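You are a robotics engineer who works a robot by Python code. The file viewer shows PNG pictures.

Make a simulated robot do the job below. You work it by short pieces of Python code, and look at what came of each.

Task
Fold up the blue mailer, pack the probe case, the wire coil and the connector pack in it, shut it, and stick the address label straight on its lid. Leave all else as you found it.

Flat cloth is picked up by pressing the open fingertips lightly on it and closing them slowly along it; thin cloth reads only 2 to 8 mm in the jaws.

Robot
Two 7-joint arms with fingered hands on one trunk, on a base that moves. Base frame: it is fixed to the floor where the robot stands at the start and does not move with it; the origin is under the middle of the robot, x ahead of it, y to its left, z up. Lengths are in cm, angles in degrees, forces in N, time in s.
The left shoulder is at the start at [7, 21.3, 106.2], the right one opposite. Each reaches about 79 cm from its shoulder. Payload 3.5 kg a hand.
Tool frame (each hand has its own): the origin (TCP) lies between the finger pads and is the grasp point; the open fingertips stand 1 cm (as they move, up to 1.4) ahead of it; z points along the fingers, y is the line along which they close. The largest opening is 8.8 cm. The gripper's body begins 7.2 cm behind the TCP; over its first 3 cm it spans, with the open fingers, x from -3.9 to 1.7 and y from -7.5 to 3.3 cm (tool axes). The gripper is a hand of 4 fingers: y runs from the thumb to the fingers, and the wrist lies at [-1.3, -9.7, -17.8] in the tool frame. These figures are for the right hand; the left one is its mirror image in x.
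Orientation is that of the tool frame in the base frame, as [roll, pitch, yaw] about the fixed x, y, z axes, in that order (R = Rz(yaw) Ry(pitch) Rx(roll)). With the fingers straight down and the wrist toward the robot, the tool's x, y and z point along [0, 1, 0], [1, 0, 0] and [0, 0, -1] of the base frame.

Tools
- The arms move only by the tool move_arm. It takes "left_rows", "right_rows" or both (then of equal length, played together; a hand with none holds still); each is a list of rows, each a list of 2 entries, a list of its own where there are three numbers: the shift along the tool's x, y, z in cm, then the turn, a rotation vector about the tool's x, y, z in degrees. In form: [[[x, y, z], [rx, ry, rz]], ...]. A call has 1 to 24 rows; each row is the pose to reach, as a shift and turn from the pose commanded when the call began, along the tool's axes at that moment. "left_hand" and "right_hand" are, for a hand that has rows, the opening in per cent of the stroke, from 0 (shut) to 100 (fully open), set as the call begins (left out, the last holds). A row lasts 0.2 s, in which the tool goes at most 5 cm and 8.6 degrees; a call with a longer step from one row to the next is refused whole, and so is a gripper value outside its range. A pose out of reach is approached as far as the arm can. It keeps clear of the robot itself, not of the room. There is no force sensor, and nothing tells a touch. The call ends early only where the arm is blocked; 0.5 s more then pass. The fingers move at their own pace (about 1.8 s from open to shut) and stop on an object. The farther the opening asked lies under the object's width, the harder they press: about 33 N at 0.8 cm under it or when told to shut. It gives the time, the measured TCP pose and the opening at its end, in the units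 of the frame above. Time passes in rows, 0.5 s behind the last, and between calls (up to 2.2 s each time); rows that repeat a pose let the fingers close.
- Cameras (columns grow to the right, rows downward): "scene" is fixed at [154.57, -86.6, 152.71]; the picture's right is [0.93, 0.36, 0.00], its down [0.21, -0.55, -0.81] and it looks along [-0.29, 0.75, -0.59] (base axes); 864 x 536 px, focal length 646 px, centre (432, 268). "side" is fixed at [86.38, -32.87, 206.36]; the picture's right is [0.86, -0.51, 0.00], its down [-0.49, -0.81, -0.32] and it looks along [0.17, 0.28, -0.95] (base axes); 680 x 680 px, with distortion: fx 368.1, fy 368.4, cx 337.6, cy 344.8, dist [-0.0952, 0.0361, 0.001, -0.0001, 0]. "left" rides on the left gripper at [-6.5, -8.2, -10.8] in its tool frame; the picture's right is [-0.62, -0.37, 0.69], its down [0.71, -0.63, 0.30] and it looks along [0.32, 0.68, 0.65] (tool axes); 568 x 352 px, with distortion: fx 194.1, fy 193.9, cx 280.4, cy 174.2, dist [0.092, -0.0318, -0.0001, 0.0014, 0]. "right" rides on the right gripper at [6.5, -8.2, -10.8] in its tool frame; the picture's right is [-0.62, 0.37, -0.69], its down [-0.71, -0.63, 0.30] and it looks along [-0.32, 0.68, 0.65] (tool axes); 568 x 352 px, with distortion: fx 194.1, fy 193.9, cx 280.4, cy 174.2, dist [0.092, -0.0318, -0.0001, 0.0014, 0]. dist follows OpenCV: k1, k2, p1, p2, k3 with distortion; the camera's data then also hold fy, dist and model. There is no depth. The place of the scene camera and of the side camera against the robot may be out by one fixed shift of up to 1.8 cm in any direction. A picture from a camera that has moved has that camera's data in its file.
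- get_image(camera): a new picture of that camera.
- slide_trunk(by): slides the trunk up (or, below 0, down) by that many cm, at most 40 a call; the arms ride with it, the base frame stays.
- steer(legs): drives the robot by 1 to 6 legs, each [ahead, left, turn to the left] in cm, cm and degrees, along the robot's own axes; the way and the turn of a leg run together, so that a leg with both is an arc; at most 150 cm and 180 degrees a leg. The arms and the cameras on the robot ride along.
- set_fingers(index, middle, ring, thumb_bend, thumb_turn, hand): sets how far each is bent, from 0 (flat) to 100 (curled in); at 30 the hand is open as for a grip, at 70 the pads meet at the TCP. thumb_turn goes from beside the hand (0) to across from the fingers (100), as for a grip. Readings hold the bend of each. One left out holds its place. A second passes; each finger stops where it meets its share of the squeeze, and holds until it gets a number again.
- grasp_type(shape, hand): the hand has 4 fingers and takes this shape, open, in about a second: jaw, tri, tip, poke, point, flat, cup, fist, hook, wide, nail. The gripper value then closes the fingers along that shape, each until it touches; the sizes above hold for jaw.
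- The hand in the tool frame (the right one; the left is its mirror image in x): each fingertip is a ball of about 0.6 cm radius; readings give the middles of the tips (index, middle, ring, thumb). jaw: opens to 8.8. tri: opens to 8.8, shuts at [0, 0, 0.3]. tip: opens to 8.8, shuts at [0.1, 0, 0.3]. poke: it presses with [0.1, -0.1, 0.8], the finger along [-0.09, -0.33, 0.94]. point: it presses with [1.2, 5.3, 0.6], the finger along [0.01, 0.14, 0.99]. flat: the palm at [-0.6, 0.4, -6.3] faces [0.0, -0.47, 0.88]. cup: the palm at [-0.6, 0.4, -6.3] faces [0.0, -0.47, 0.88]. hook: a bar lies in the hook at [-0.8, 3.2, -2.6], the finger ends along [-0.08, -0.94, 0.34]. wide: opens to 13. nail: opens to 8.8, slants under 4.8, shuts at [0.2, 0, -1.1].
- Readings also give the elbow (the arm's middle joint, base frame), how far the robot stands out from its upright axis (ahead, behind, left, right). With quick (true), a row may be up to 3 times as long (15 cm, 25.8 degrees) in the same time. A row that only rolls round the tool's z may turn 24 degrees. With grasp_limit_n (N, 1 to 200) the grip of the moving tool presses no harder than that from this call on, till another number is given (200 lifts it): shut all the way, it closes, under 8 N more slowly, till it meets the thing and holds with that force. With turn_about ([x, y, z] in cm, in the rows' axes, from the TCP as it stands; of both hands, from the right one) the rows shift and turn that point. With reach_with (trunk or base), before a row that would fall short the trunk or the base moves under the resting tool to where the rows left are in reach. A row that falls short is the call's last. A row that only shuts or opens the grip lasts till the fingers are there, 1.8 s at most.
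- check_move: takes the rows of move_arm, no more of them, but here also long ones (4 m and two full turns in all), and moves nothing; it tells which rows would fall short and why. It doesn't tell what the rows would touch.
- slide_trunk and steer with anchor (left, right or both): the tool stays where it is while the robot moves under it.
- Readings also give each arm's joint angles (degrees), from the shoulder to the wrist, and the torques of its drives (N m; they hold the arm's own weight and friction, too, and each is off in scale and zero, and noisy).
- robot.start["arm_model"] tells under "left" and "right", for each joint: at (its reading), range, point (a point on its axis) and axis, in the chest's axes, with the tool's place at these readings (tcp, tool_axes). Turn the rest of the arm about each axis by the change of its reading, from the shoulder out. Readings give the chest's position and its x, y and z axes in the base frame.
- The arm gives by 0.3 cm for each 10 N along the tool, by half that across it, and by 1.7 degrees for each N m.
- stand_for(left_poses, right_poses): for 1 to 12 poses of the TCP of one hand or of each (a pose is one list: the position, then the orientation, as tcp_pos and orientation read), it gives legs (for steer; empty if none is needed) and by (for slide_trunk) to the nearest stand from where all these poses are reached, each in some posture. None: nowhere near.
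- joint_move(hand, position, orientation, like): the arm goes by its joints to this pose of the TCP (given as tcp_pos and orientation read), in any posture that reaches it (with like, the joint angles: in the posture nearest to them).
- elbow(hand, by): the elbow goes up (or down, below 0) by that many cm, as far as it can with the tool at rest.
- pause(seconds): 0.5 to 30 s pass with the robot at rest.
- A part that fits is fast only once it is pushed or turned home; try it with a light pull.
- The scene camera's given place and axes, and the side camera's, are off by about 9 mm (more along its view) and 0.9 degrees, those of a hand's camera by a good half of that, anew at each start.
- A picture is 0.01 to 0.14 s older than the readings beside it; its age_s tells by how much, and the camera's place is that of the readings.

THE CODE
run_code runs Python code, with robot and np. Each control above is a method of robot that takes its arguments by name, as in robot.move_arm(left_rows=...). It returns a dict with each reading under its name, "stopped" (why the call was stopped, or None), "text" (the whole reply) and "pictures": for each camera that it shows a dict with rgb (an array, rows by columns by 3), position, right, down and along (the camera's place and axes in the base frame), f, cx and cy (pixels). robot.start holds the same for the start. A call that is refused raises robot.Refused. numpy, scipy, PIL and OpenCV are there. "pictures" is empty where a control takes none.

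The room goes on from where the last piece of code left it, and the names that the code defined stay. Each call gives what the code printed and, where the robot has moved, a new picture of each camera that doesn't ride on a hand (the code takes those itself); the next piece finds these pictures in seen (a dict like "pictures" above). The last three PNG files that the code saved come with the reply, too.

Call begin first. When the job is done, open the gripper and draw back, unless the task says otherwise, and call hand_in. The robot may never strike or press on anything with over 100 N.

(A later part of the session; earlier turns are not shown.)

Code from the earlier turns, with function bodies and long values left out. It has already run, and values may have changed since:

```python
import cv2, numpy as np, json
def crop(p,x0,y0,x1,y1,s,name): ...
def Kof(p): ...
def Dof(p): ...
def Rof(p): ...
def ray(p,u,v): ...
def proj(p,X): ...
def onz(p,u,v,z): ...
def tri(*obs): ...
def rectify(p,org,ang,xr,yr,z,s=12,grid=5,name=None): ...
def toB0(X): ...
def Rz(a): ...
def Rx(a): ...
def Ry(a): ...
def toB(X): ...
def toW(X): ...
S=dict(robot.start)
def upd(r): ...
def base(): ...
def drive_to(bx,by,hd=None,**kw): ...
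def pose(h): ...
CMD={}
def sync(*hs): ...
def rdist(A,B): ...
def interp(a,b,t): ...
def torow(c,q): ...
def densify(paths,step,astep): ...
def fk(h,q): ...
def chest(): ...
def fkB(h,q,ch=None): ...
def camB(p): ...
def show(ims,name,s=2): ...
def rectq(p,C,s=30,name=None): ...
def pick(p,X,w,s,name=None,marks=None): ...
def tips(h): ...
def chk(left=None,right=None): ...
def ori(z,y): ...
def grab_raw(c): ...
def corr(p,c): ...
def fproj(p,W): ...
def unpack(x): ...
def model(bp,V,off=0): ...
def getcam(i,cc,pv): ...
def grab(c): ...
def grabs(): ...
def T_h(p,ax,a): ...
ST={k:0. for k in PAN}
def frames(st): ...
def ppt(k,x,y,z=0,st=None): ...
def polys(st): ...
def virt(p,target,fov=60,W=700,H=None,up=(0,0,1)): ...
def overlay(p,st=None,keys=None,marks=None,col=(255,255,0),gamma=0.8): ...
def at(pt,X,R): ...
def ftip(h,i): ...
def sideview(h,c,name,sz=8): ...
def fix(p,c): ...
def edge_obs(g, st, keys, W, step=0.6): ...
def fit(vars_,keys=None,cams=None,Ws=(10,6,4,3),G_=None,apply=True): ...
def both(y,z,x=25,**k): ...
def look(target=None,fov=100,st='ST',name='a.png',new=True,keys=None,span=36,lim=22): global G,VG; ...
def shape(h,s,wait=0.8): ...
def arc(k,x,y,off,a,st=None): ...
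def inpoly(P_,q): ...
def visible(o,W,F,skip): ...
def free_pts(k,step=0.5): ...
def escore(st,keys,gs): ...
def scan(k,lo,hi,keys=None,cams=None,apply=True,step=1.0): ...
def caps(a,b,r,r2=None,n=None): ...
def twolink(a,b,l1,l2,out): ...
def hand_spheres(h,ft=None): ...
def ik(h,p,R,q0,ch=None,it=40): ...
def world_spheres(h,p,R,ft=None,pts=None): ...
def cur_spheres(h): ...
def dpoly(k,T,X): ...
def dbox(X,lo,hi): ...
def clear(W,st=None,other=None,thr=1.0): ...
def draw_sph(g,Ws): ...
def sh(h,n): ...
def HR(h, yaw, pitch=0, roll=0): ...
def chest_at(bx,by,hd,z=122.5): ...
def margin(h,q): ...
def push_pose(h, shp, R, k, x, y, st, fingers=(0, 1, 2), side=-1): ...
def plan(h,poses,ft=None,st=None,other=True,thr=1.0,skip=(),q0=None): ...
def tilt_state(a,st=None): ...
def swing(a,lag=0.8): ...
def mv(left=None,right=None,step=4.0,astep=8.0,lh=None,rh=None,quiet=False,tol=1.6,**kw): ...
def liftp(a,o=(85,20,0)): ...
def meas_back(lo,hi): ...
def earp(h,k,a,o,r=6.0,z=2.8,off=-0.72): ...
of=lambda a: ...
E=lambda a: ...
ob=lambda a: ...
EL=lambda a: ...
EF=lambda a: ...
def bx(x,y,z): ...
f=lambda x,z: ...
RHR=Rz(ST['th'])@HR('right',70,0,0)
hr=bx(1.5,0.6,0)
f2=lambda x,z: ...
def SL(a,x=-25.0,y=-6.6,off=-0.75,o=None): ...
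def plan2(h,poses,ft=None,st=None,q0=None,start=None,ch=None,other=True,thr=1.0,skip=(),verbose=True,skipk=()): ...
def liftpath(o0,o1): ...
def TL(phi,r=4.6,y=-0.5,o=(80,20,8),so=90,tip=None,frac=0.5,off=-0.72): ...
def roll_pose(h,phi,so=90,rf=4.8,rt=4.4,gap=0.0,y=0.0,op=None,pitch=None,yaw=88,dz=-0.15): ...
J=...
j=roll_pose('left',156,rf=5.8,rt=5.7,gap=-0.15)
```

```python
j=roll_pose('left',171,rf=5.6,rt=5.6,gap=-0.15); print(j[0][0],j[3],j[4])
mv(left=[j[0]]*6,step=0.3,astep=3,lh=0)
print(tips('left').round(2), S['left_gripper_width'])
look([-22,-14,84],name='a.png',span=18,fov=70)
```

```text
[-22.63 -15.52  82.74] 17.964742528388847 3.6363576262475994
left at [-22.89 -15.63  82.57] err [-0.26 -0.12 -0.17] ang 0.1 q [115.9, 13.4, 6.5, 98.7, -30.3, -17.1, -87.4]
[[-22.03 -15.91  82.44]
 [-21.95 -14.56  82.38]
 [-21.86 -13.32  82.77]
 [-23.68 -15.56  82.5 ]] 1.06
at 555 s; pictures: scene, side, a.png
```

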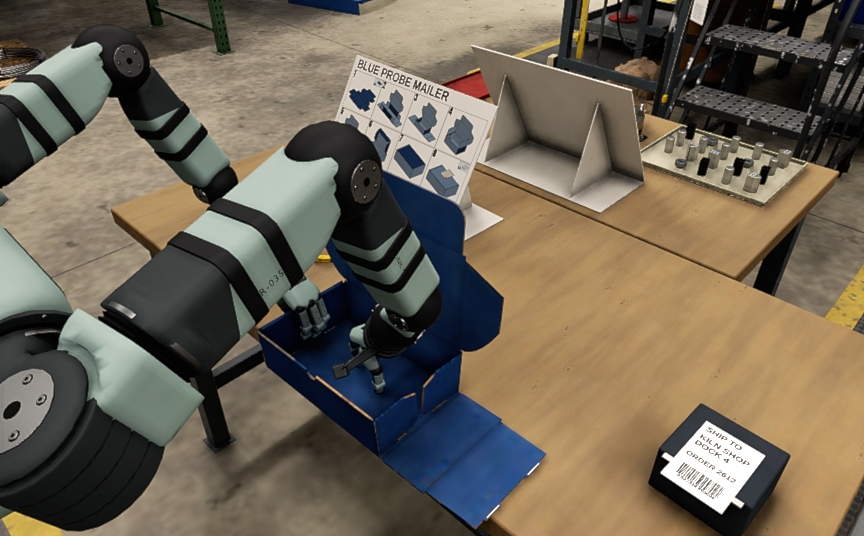

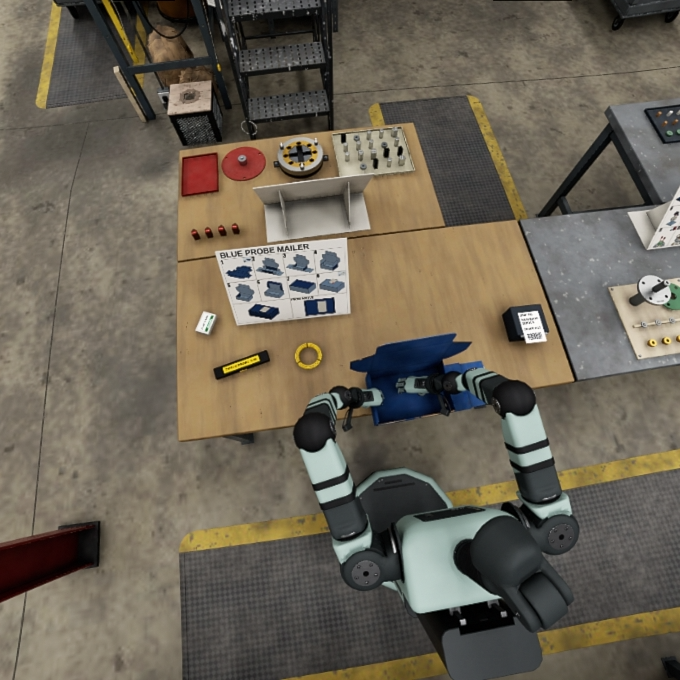

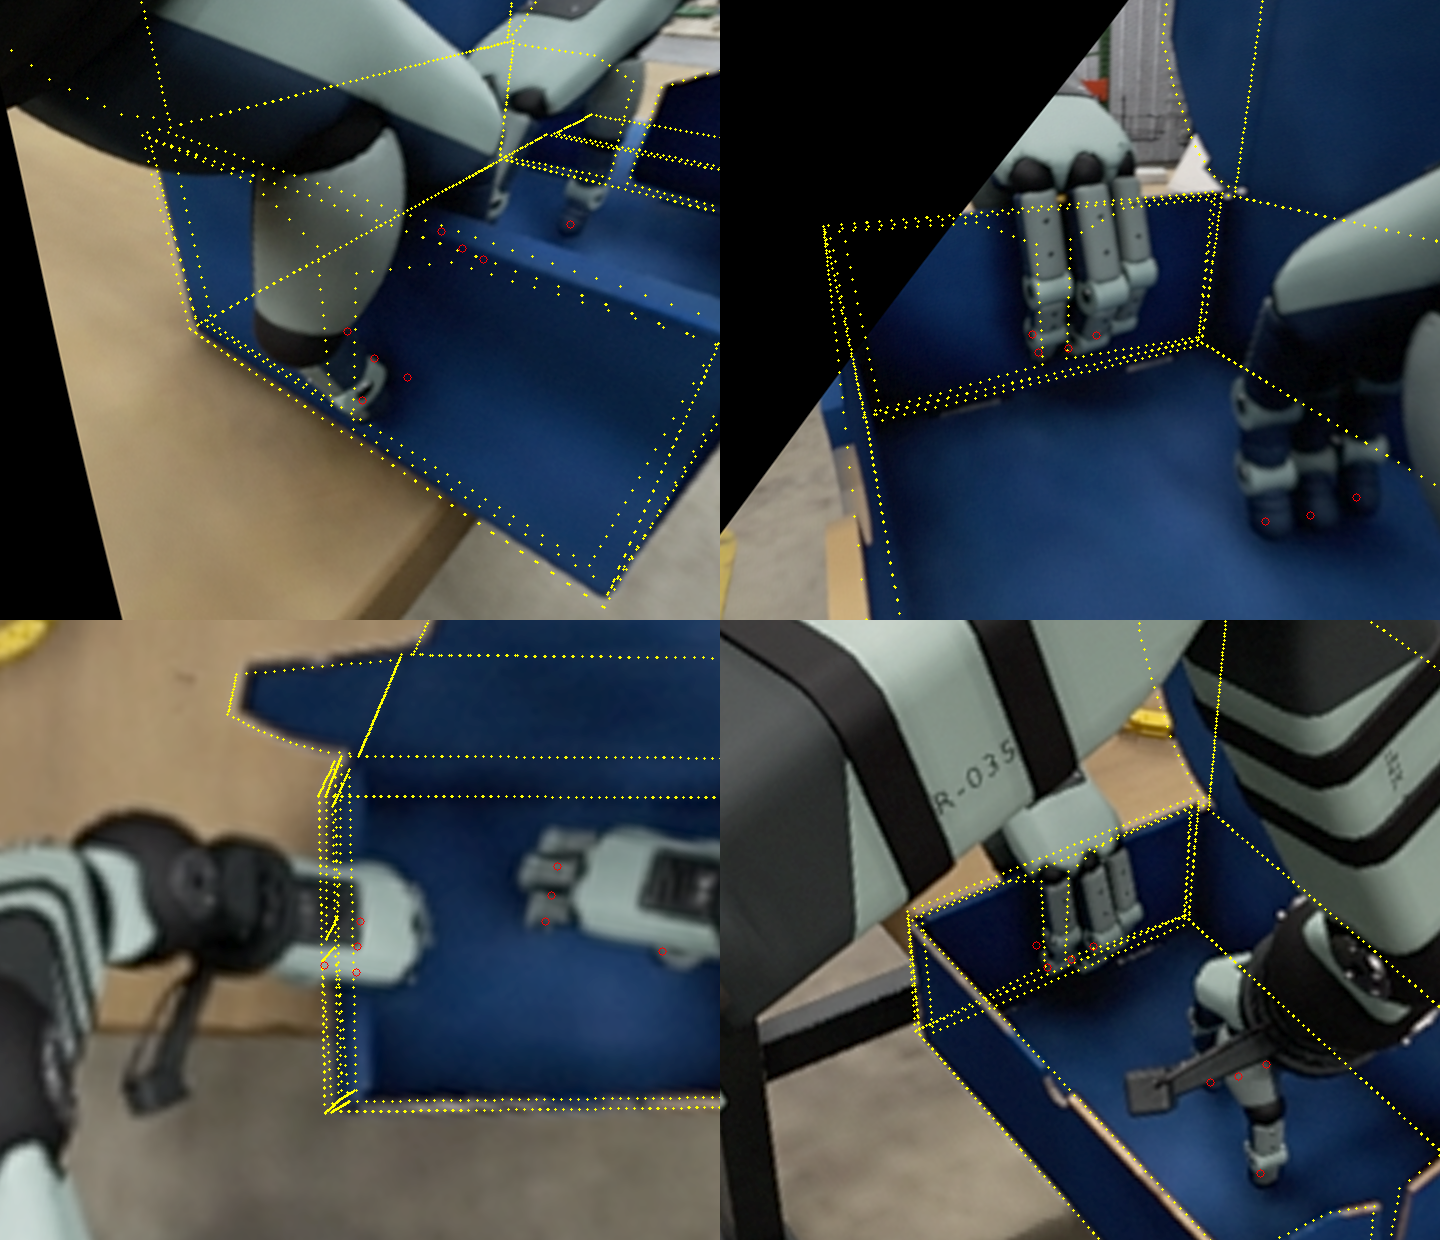

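```python
p,R=CMD['left']
mv(left=[(p+[-0.2,0,0],R)]*3,lh=45)
mv(left=[(p+[-0.2,0,8],R)],step=1.5)
mv(left=([-27,-13.5,93.5],HR('left',70,5)),lh=100)
ST['x']+=0.45
G=grabs(); fit(['x','y','th','back','front']); 
look([-22,-14,84],name='a.png',span=18,fov=60,new=False)
look([-22,-14,84],name='b.png',span=14,fov=50,new=False,st=None)
```

```text
left at [-22.92 -15.48  82.78] err [-0.09  0.03  0.04] ang 0.4 q [116.0, 13.6, 6.4, 98.7, -30.5, -17.1, -87.5]
left at [-22.9  -15.48  90.76] err [-0.07  0.03  0.02] ang 0.6 q [130.0, 15.3, 6.6, 105.7, -28.4, -22.6, -83.3]
left at [-27.12 -13.42  93.43] err [-0.12  0.08 -0.07] ang 0.2 q [136.5, 22.0, 3.3, 109.4, -25.4, -17.3, -75.3]
fit {'x': -10.08, 'y': -14.28, 'th': 1.6, 'back': 86.39, 'front': 88.14} rms 0.81 {'back': 24, 'front': 19, 'siR': 51, 'flR': 49, 'lid': 8, 'efL': 29, 'bottom': 44, 'ebL': 15, 'flL': 3, 'soL': 91, 'sbL': 38, 'tuck': 64, 'soR': 36, 'ebR': 11, 'siL': 21}
at 560 s; pictures: scene, side, a.png, b.png
```

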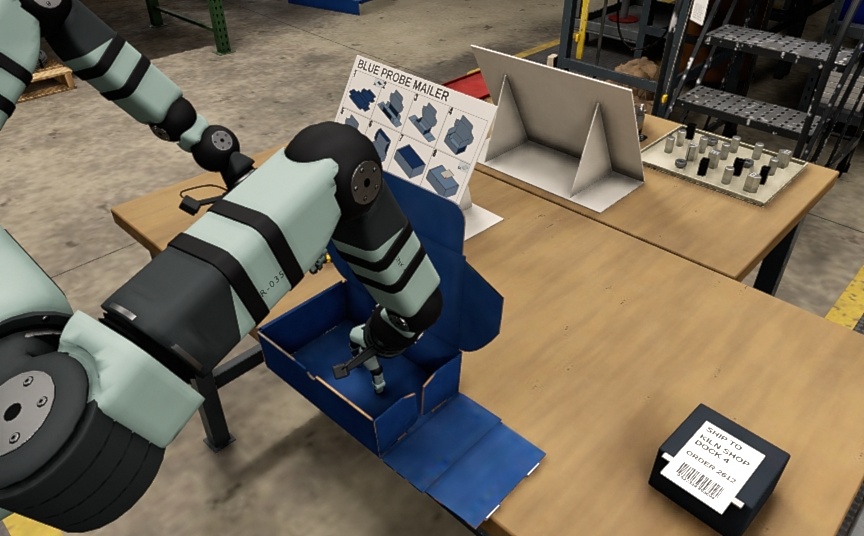

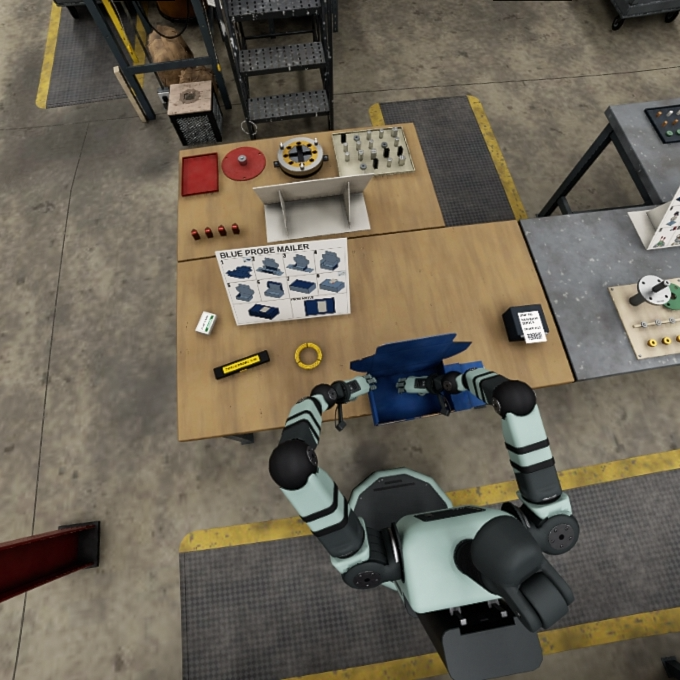

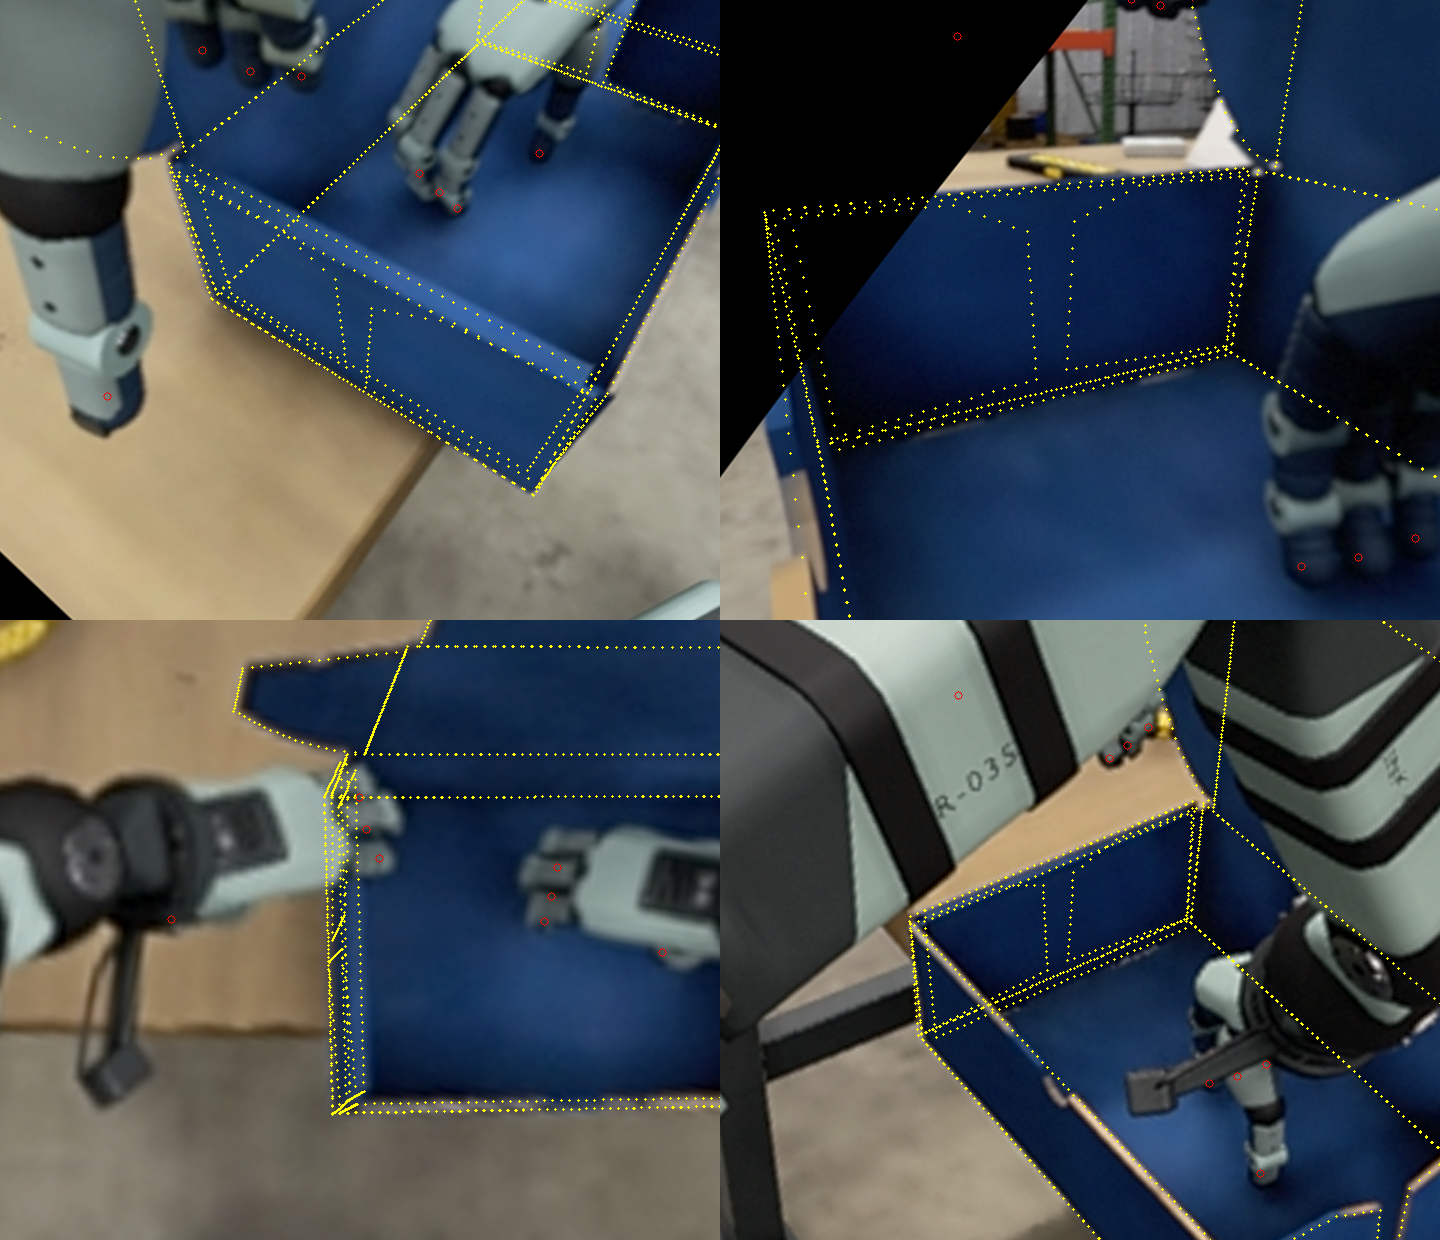

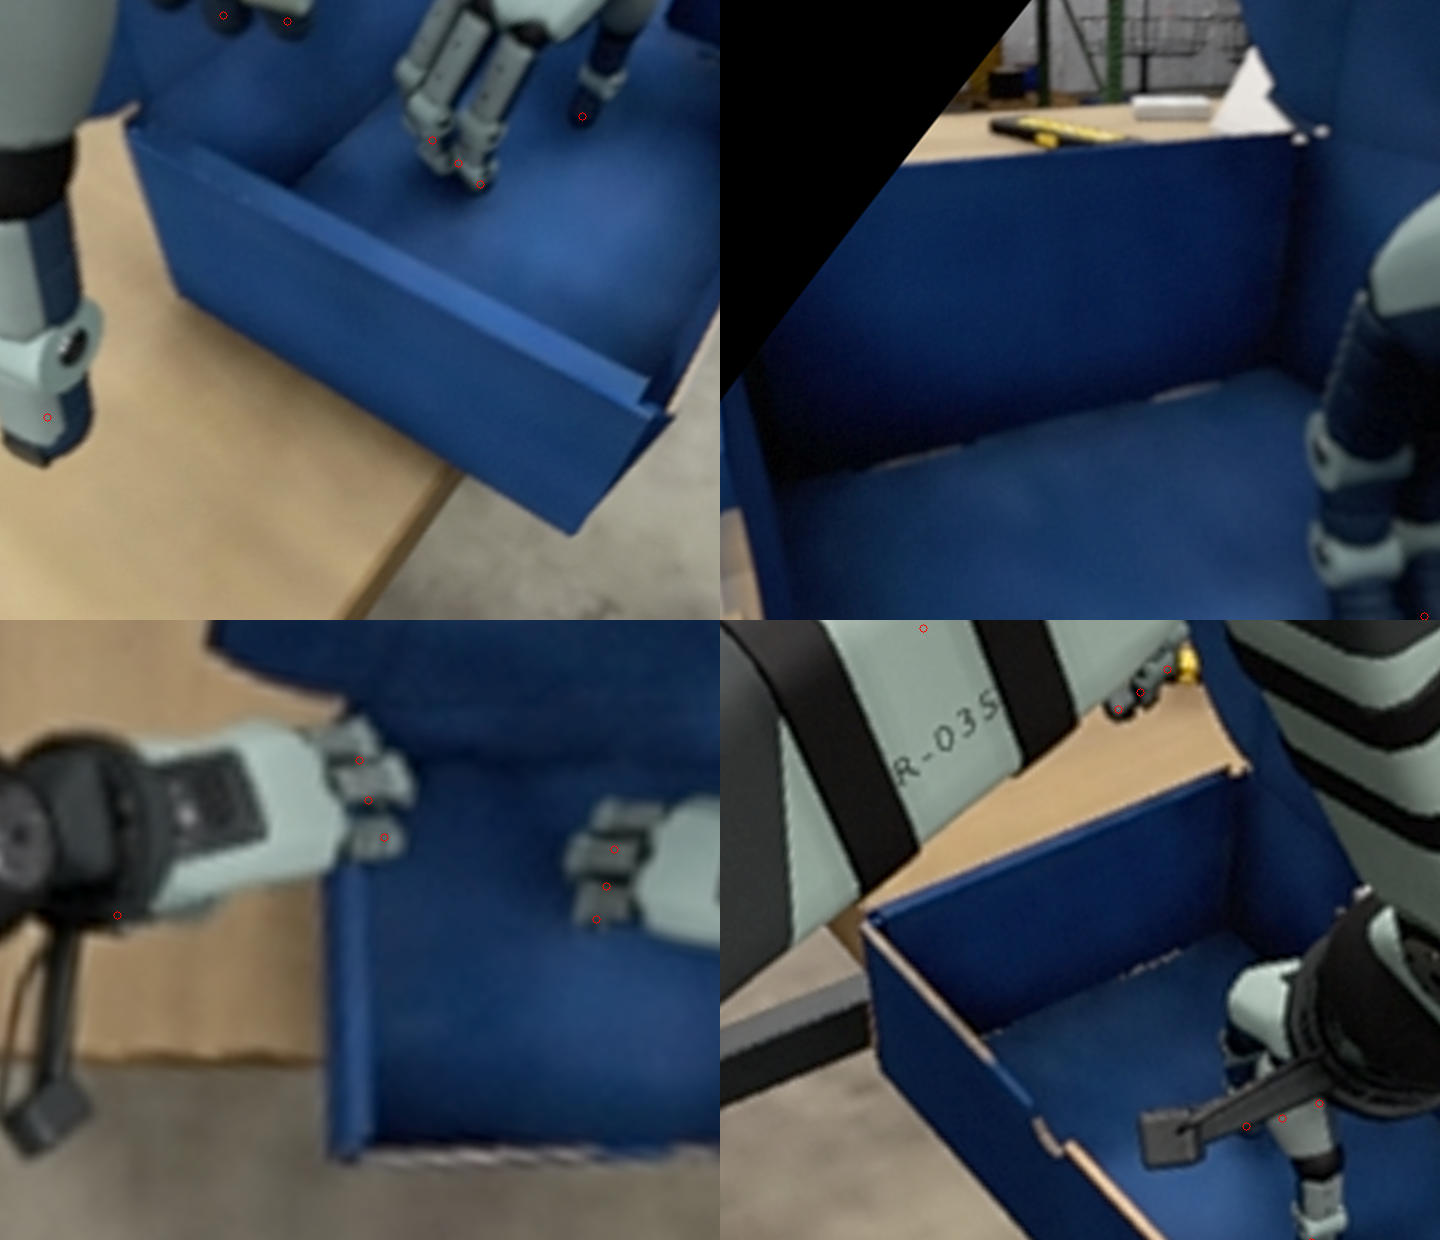

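```python
ST.update(soL=90,sbL=90,siL=90,efL=90,ebL=90)
mv(right=[(hr+[0,0,3],RHR),(hr+[2,-1,12],RHR)],step=3)
mv(right=([10,-20,95],HR('right',60,15,5)),rh=100)
drive_to(-7,-65.3); sync()
G=grabs(); fit(['x','y','th','back','front','efR','ebR'])
LHR=Rz(ST['th'])@HR('left',70,0,0)
hl=bx(-1.5,0.6,0)
PH=[(hl+[-2,-1,12],LHR),(hl+[0,0,2.2],LHR)]
plan2('left',PH,ft=sh('left','jaw')*[1,0.66,1],thr=2)
chk(left=PH)
look([0,-14,84],name='a.png',span=26,new=False)
```

```text
right at [ -6.87 -14.56  92.46] err [0.1  0.07 0.06] ang 0.2 q [136.3, -6.8, -3.1, 109.3, -40.9, -6.2, -56.2]
right at [ 10.02 -20.13  95.21] err [ 0.02 -0.13  0.21] ang 0.2 q [141.3, 23.9, -30.0, 120.3, -57.8, -17.3, -79.8]
base [ -7.02 -64.9   89.86]
fit {'x': -10.11, 'y': -14.36, 'th': 1.36, 'back': 86.38, 'front': 88.93, 'efR': 91.0, 'ebR': 92.14} rms 0.81 {'front': 18, 'siR': 75, 'flR': 23, 'lid': 6, 'efL': 17, 'bottom': 32, 'flL': 25, 'soL': 39, 'ebR': 19, 'back': 15, 'soR': 40, 'tuck': 45, 'siL': 8, 'sbL': 7}
0 [-13.6 -14.8  92.4] e0.0 m33 [135, 10, 12, 111, -19, -9, -64] []
1 [-11.6 -13.8  82.6] e0.0 m29 [117, 6, 14, 100, -20, -2, -67] [(1.2, 'middle', 'bottom'), (1.3, 'index', 'bottom'), (1.4, 'thumb', 'bottom'), (1.5, 'ring', 'bottom'), (1.6, 'middle', 'table')]
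every row is in reach
left fingertips at the last pose, as now bent (base frame): [[121.3, -23.5, 82.5], [121.3, -22.0, 82.4], [121.4, -20.6, 82.7], [111.3, -22.8, 82.6]]
at 565 s; pictures: scene, side, a.png
```

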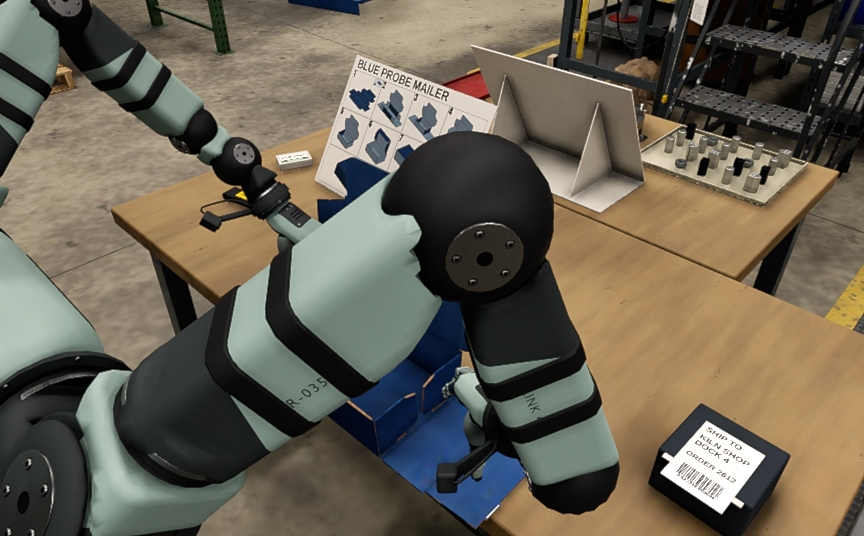

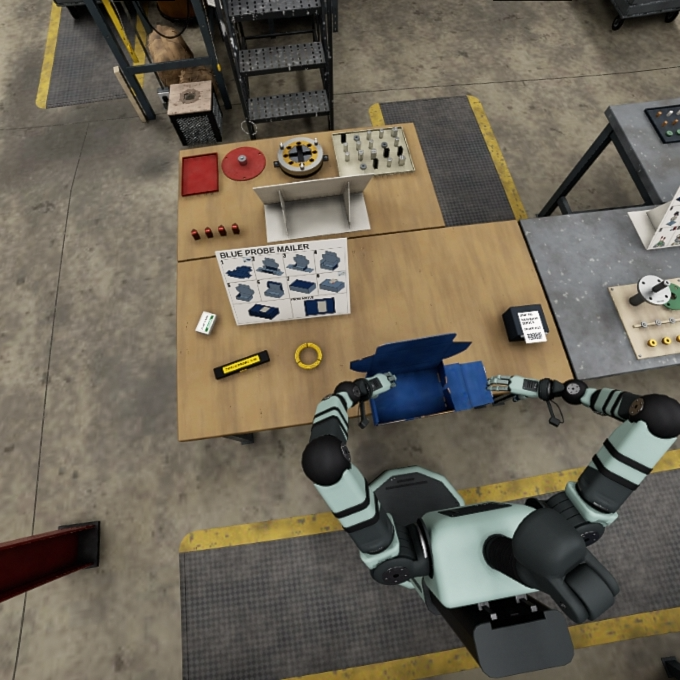

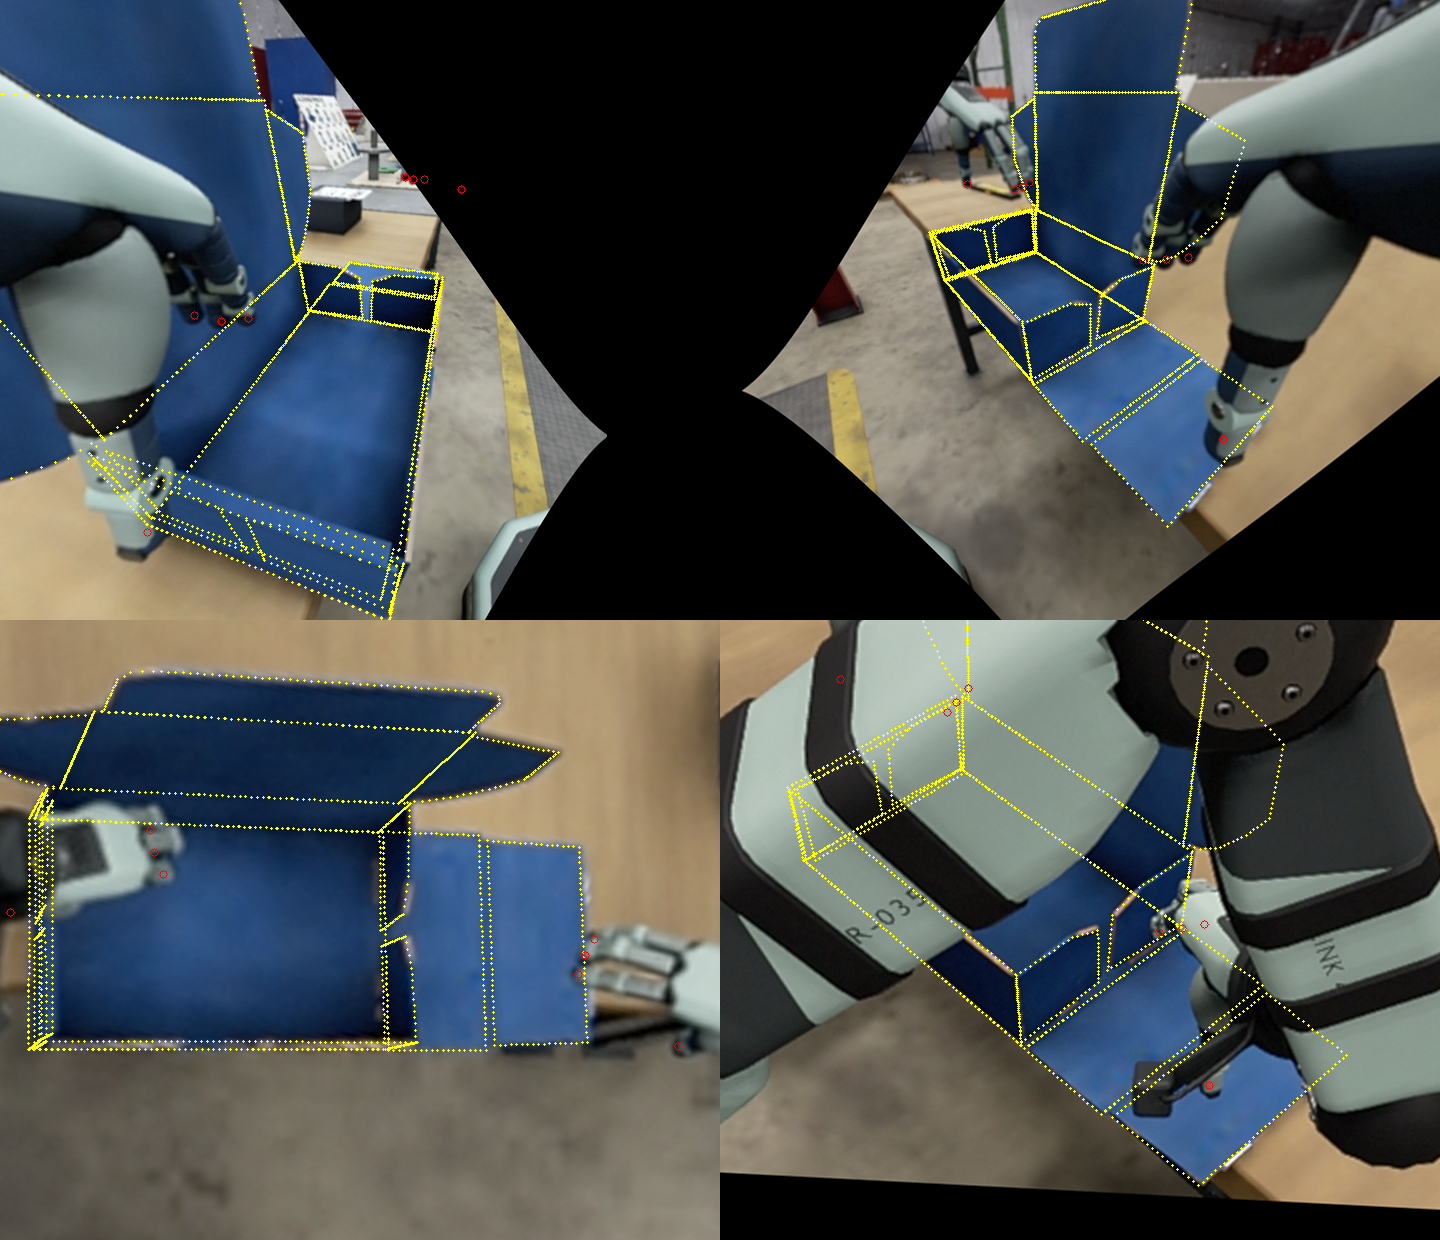

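```python
mv(left=PH,lh=60,step=3)
mv(left=[(hl+[0,0,1.2],LHR),(hl+[0,0,0.1],LHR)],step=0.6)
shape('right','flat')
FRm=sh('right','flat')[1]
def SR(a,x=25.0,y=-7.1,off=-0.75,o=None):
    s=dict(ST); s['soR']=a
    return at(FRm,ppt('siR',x,y,off,s),Rz(ST['th'])@HR('right',*o)),s
def liftR(o0,o1):
    p0,R_=SR(-6,o=o0)[0]
    P=[(p0+[3,-5,13],R_),(p0+[2,-5,0],R_),(p0,R_)]; Ss=[ST]*3
    for a in (0,10,20,30,45,60):
        t=np.clip((a-10)/50,0,1); o=tuple(np.array(o0)*(1-t)+np.array(o1)*t)
        p,s=SR(a,y=-7.0+5.6*np.clip((a-9)/45,0,1),o=o); P.append(p); Ss.append(s)
    return P,Ss
P,Ss=liftR((46,30,5),(78,25,10))
plan2('right',P,st=Ss,thr=1.0)
chk(right=P)
```

```text
left at [-11.78 -13.59  82.61] err [-0.15  0.21  0.01] ang 0.5 q [117.4, 5.9, 13.2, 101.3, -20.0, -0.6, -67.3]
left at [-11.71 -13.45  81.21] err [-0.09  0.34  0.71] ang 0.2 q [114.3, 5.4, 13.1, 98.3, -20.6, -0.7, -67.6]
0 [ 22.3 -31.4  85.6] e0.0 m13 [124, 58, -39, 120, -70, -21, -111] []
1 [ 21.3 -31.4  72.6] e0.0 m18 [70, 67, 17, 96, -62, -21, -112] []
2 [ 19.3 -26.4  72.6] e0.0 m24 [73, 62, 20, 94, -57, -17, -108] [(0.5, 'ring', 'table')]
3 [ 19.5 -26.3  73.9] e0.0 m28 [77, 64, 18, 97, -55, -17, -109] [(-0.2, 'middle', 'siR'), (-0.2, 'ring', 'siR'), (0.4, 'ring', 'table'), (0.8, 'index', 'siR')]
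4 [ 19.4 -26.1  75.9] e0.0 m32 [85, 67, 14, 102, -51, -18, -111] [(-0.0, 'middle', 'siR'), (0.4, 'ring', 'siR'), (0.7, 'index', 'siR')]
5 [ 19.7 -24.5  78.1] e0.0 m40 [96, 66, 10, 101, -44, -25, -108] [(-0.1, 'index', 'siR'), (0.0, 'middle', 'siR'), (0.9, 'ring', 'siR')]
6 [ 19.5 -22.7  80.2] e0.0 m44 [103, 64, 9, 98, -39, -32, -104] [(-0.0, 'index', 'siR'), (0.1, 'middle', 'siR')]
7 [ 18.5 -20.   83. ] e0.0 m46 [107, 57, 11, 92, -36, -42, -98] [(0.1, 'middle', 'siR'), (0.2, 'index', 'siR')]
8 [ 16.8 -17.8  85.2] e0.0 m48 [107, 51, 16, 85, -35, -52, -93] [(0.1, 'middle', 'siR'), (0.6, 'index', 'siR')]
every row is in reach
right fingertips at the last pose, as now bent (base frame): [[135.3, -34.7, 90.4], [135.3, -32.6, 90.2], [137.0, -31.4, 89.9], [137.5, -38.7, 91.2]]
at 570 s; pictures: scene, side
```

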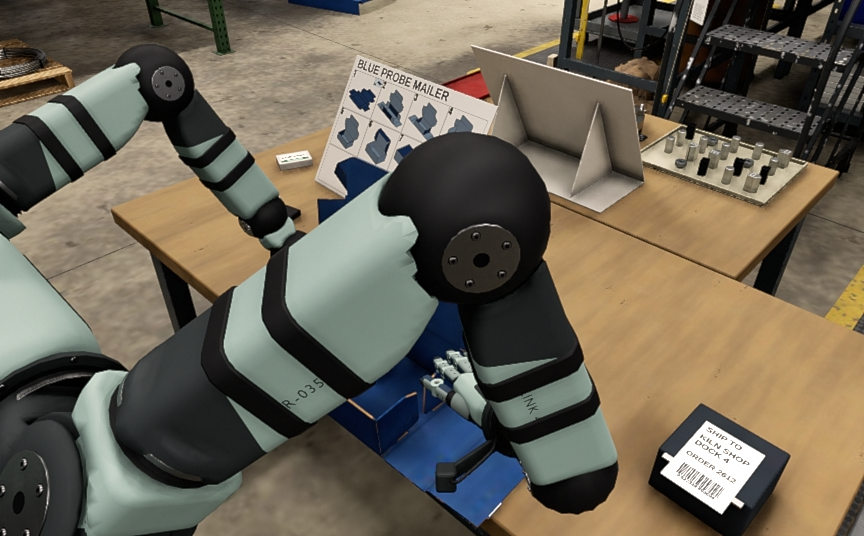

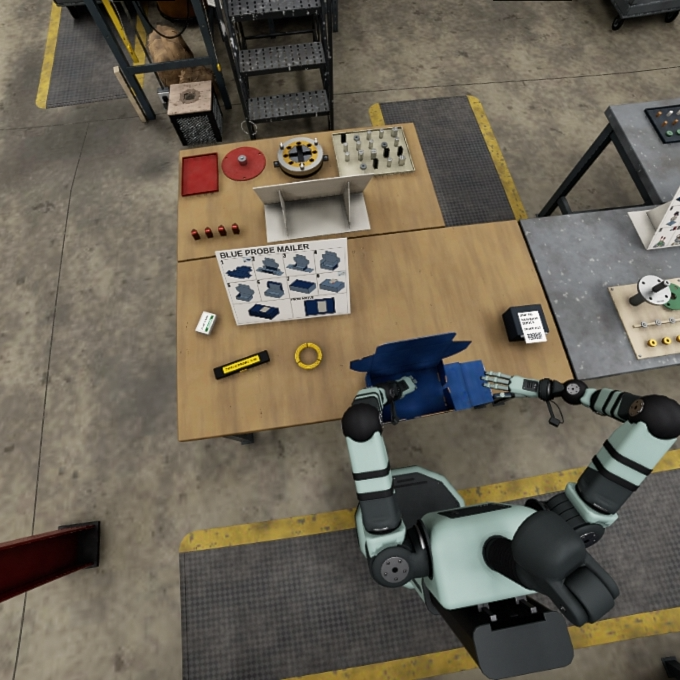

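```python
mv(right=P[:2],step=3)
mv(right=P[2],step=1.2)
print(tips('right'))
look([14,-20,80],name='a.png',span=16,fov=70)
```

```text
right at [ 21.26 -31.4   72.56] err [-0.09 -0.03 -0.07] ang 0.2 q [71.1, 62.3, 9.8, 95.1, -69.1, -17.2, -110.0]
right at [ 19.18 -26.31  72.56] err [-0.17  0.06 -0.07] ang 0.4 q [74.1, 57.5, 13.0, 92.9, -65.0, -13.3, -105.1]
[[ 14.26 -22.91  78.46]
 [ 14.83 -20.77  78.39]
 [ 16.64 -19.86  78.13]
 [ 15.67 -27.19  78.67]]
at 575 s; pictures: scene, side, a.png
```

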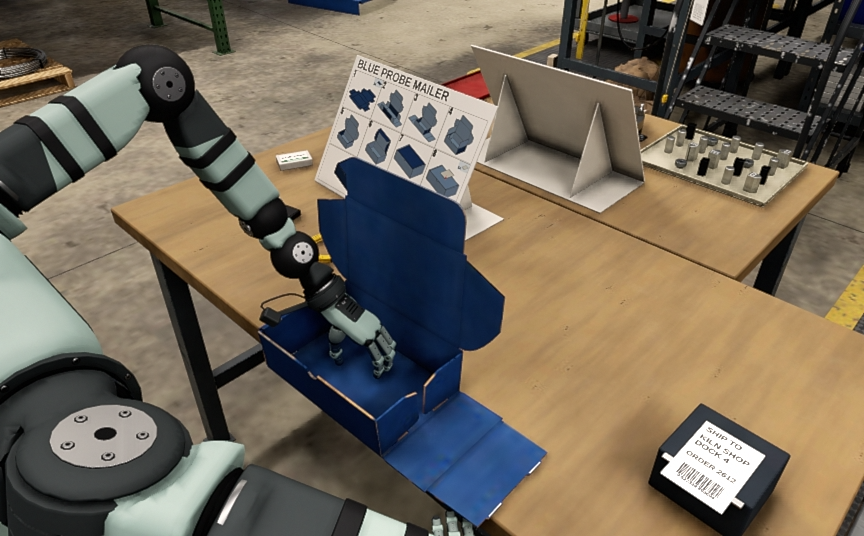

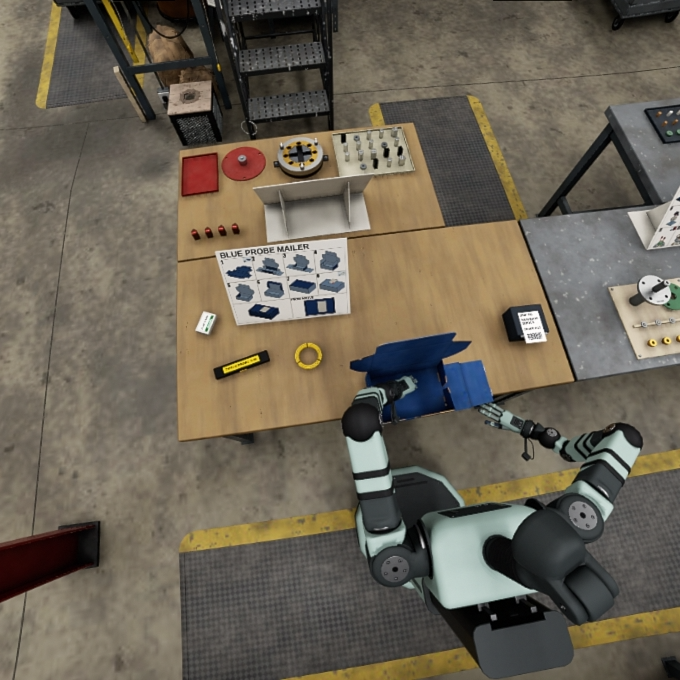

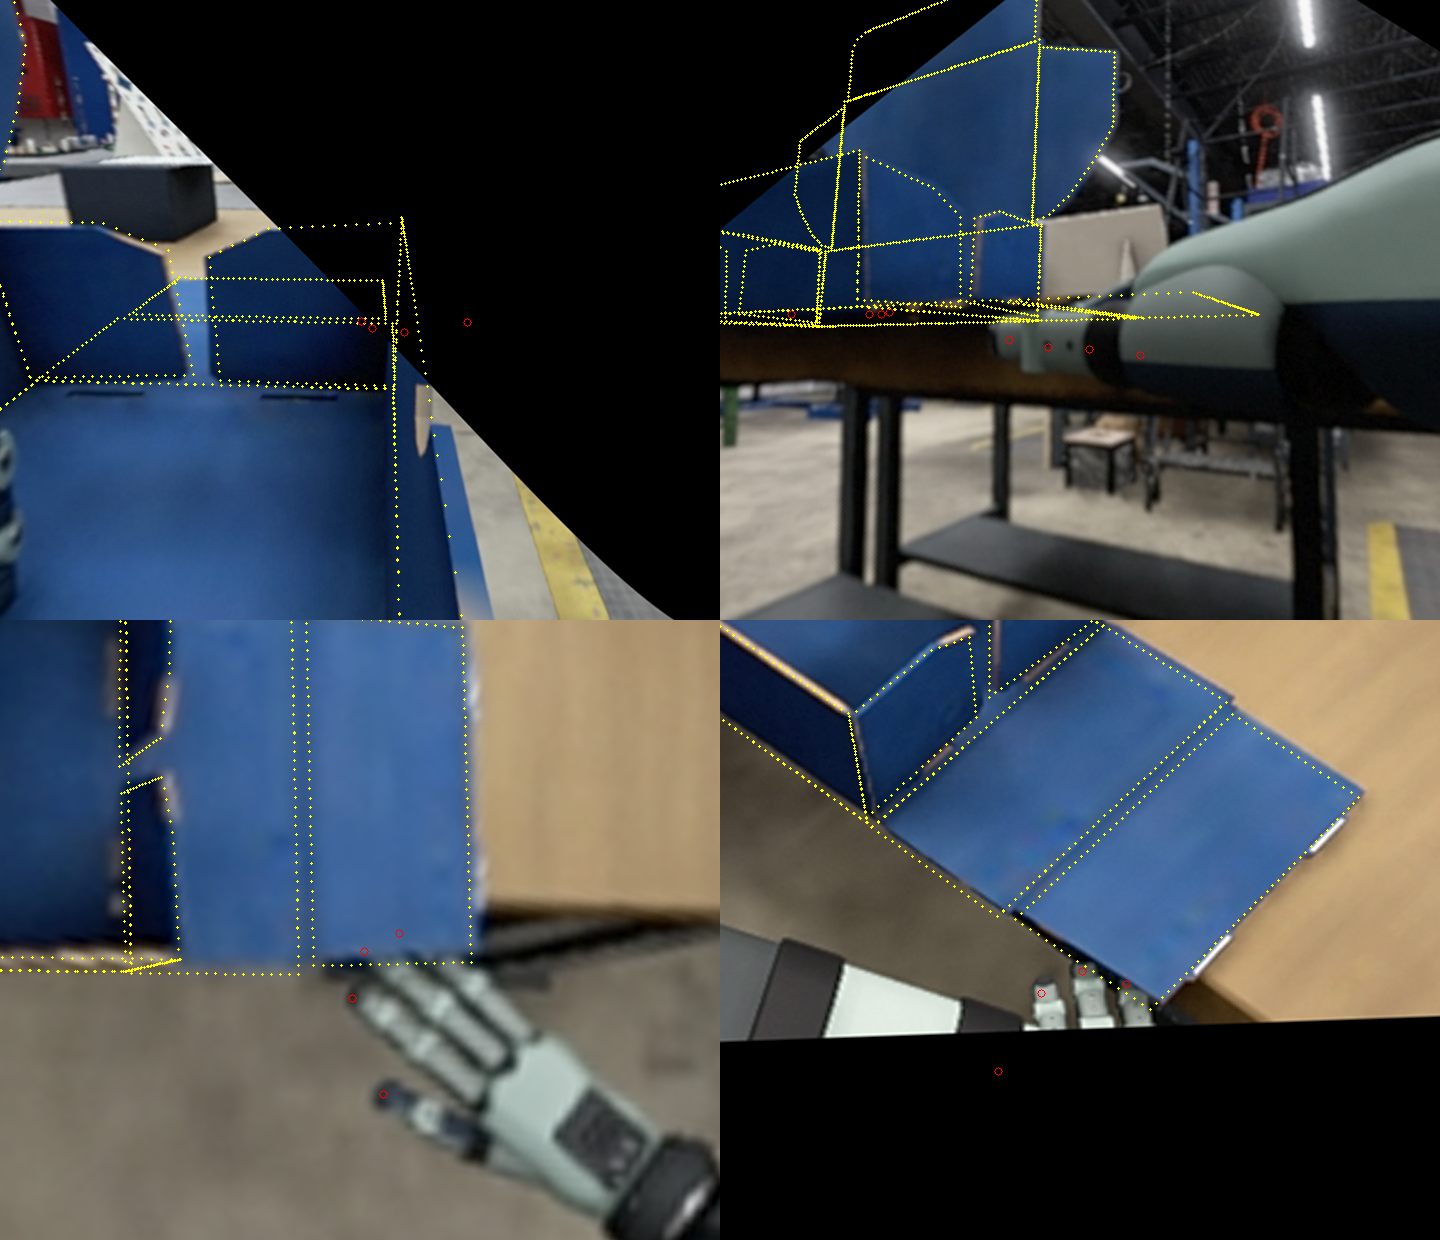

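```python
fit(['x','y','th'])
P,Ss=liftR((46,30,5),(78,25,10))
P[3]=(P[3][0]*[1,0,1]+[0,min(P[3][0][1],-26.0),0],P[3][1])
print([np.round(p[0],2) for p in P[2:6]])
mv(right=P[3:],step=1.0,astep=4)
ST['soR']=60
G=grabs(); scan('soR',30,80,keys=['soR','siR'])
look([5,-14,86],name='a.png',new=False,span=20)
```

```text
fit {'x': -9.88, 'y': -14.26, 'th': 2.21} rms 0.67 {'front': 6, 'siR': 68, 'flR': 62, 'efR': 5, 'ebR': 21, 'back': 24, 'lid': 7, 'bottom': 5, 'tuck': 87, 'flL': 16, 'soR': 35, 'soL': 2}
[array([ 19.75, -25.83,  72.63]), array([ 19.89, -26.  ,  73.86]), array([ 19.84, -25.6 ,  75.93]), array([ 20.03, -23.92,  78.1 ])]
right at [ 16.87 -17.39  85.17] err [-0.21 -0.06 -0.05] ang 0.4 q [105.4, 44.1, 6.7, 80.5, -53.2, -49.6, -82.4]
scan soR [(63.0, 91), (80.0, 32), (52.0, 31)] med 27
at 580 s; pictures: scene, side, a.png
```

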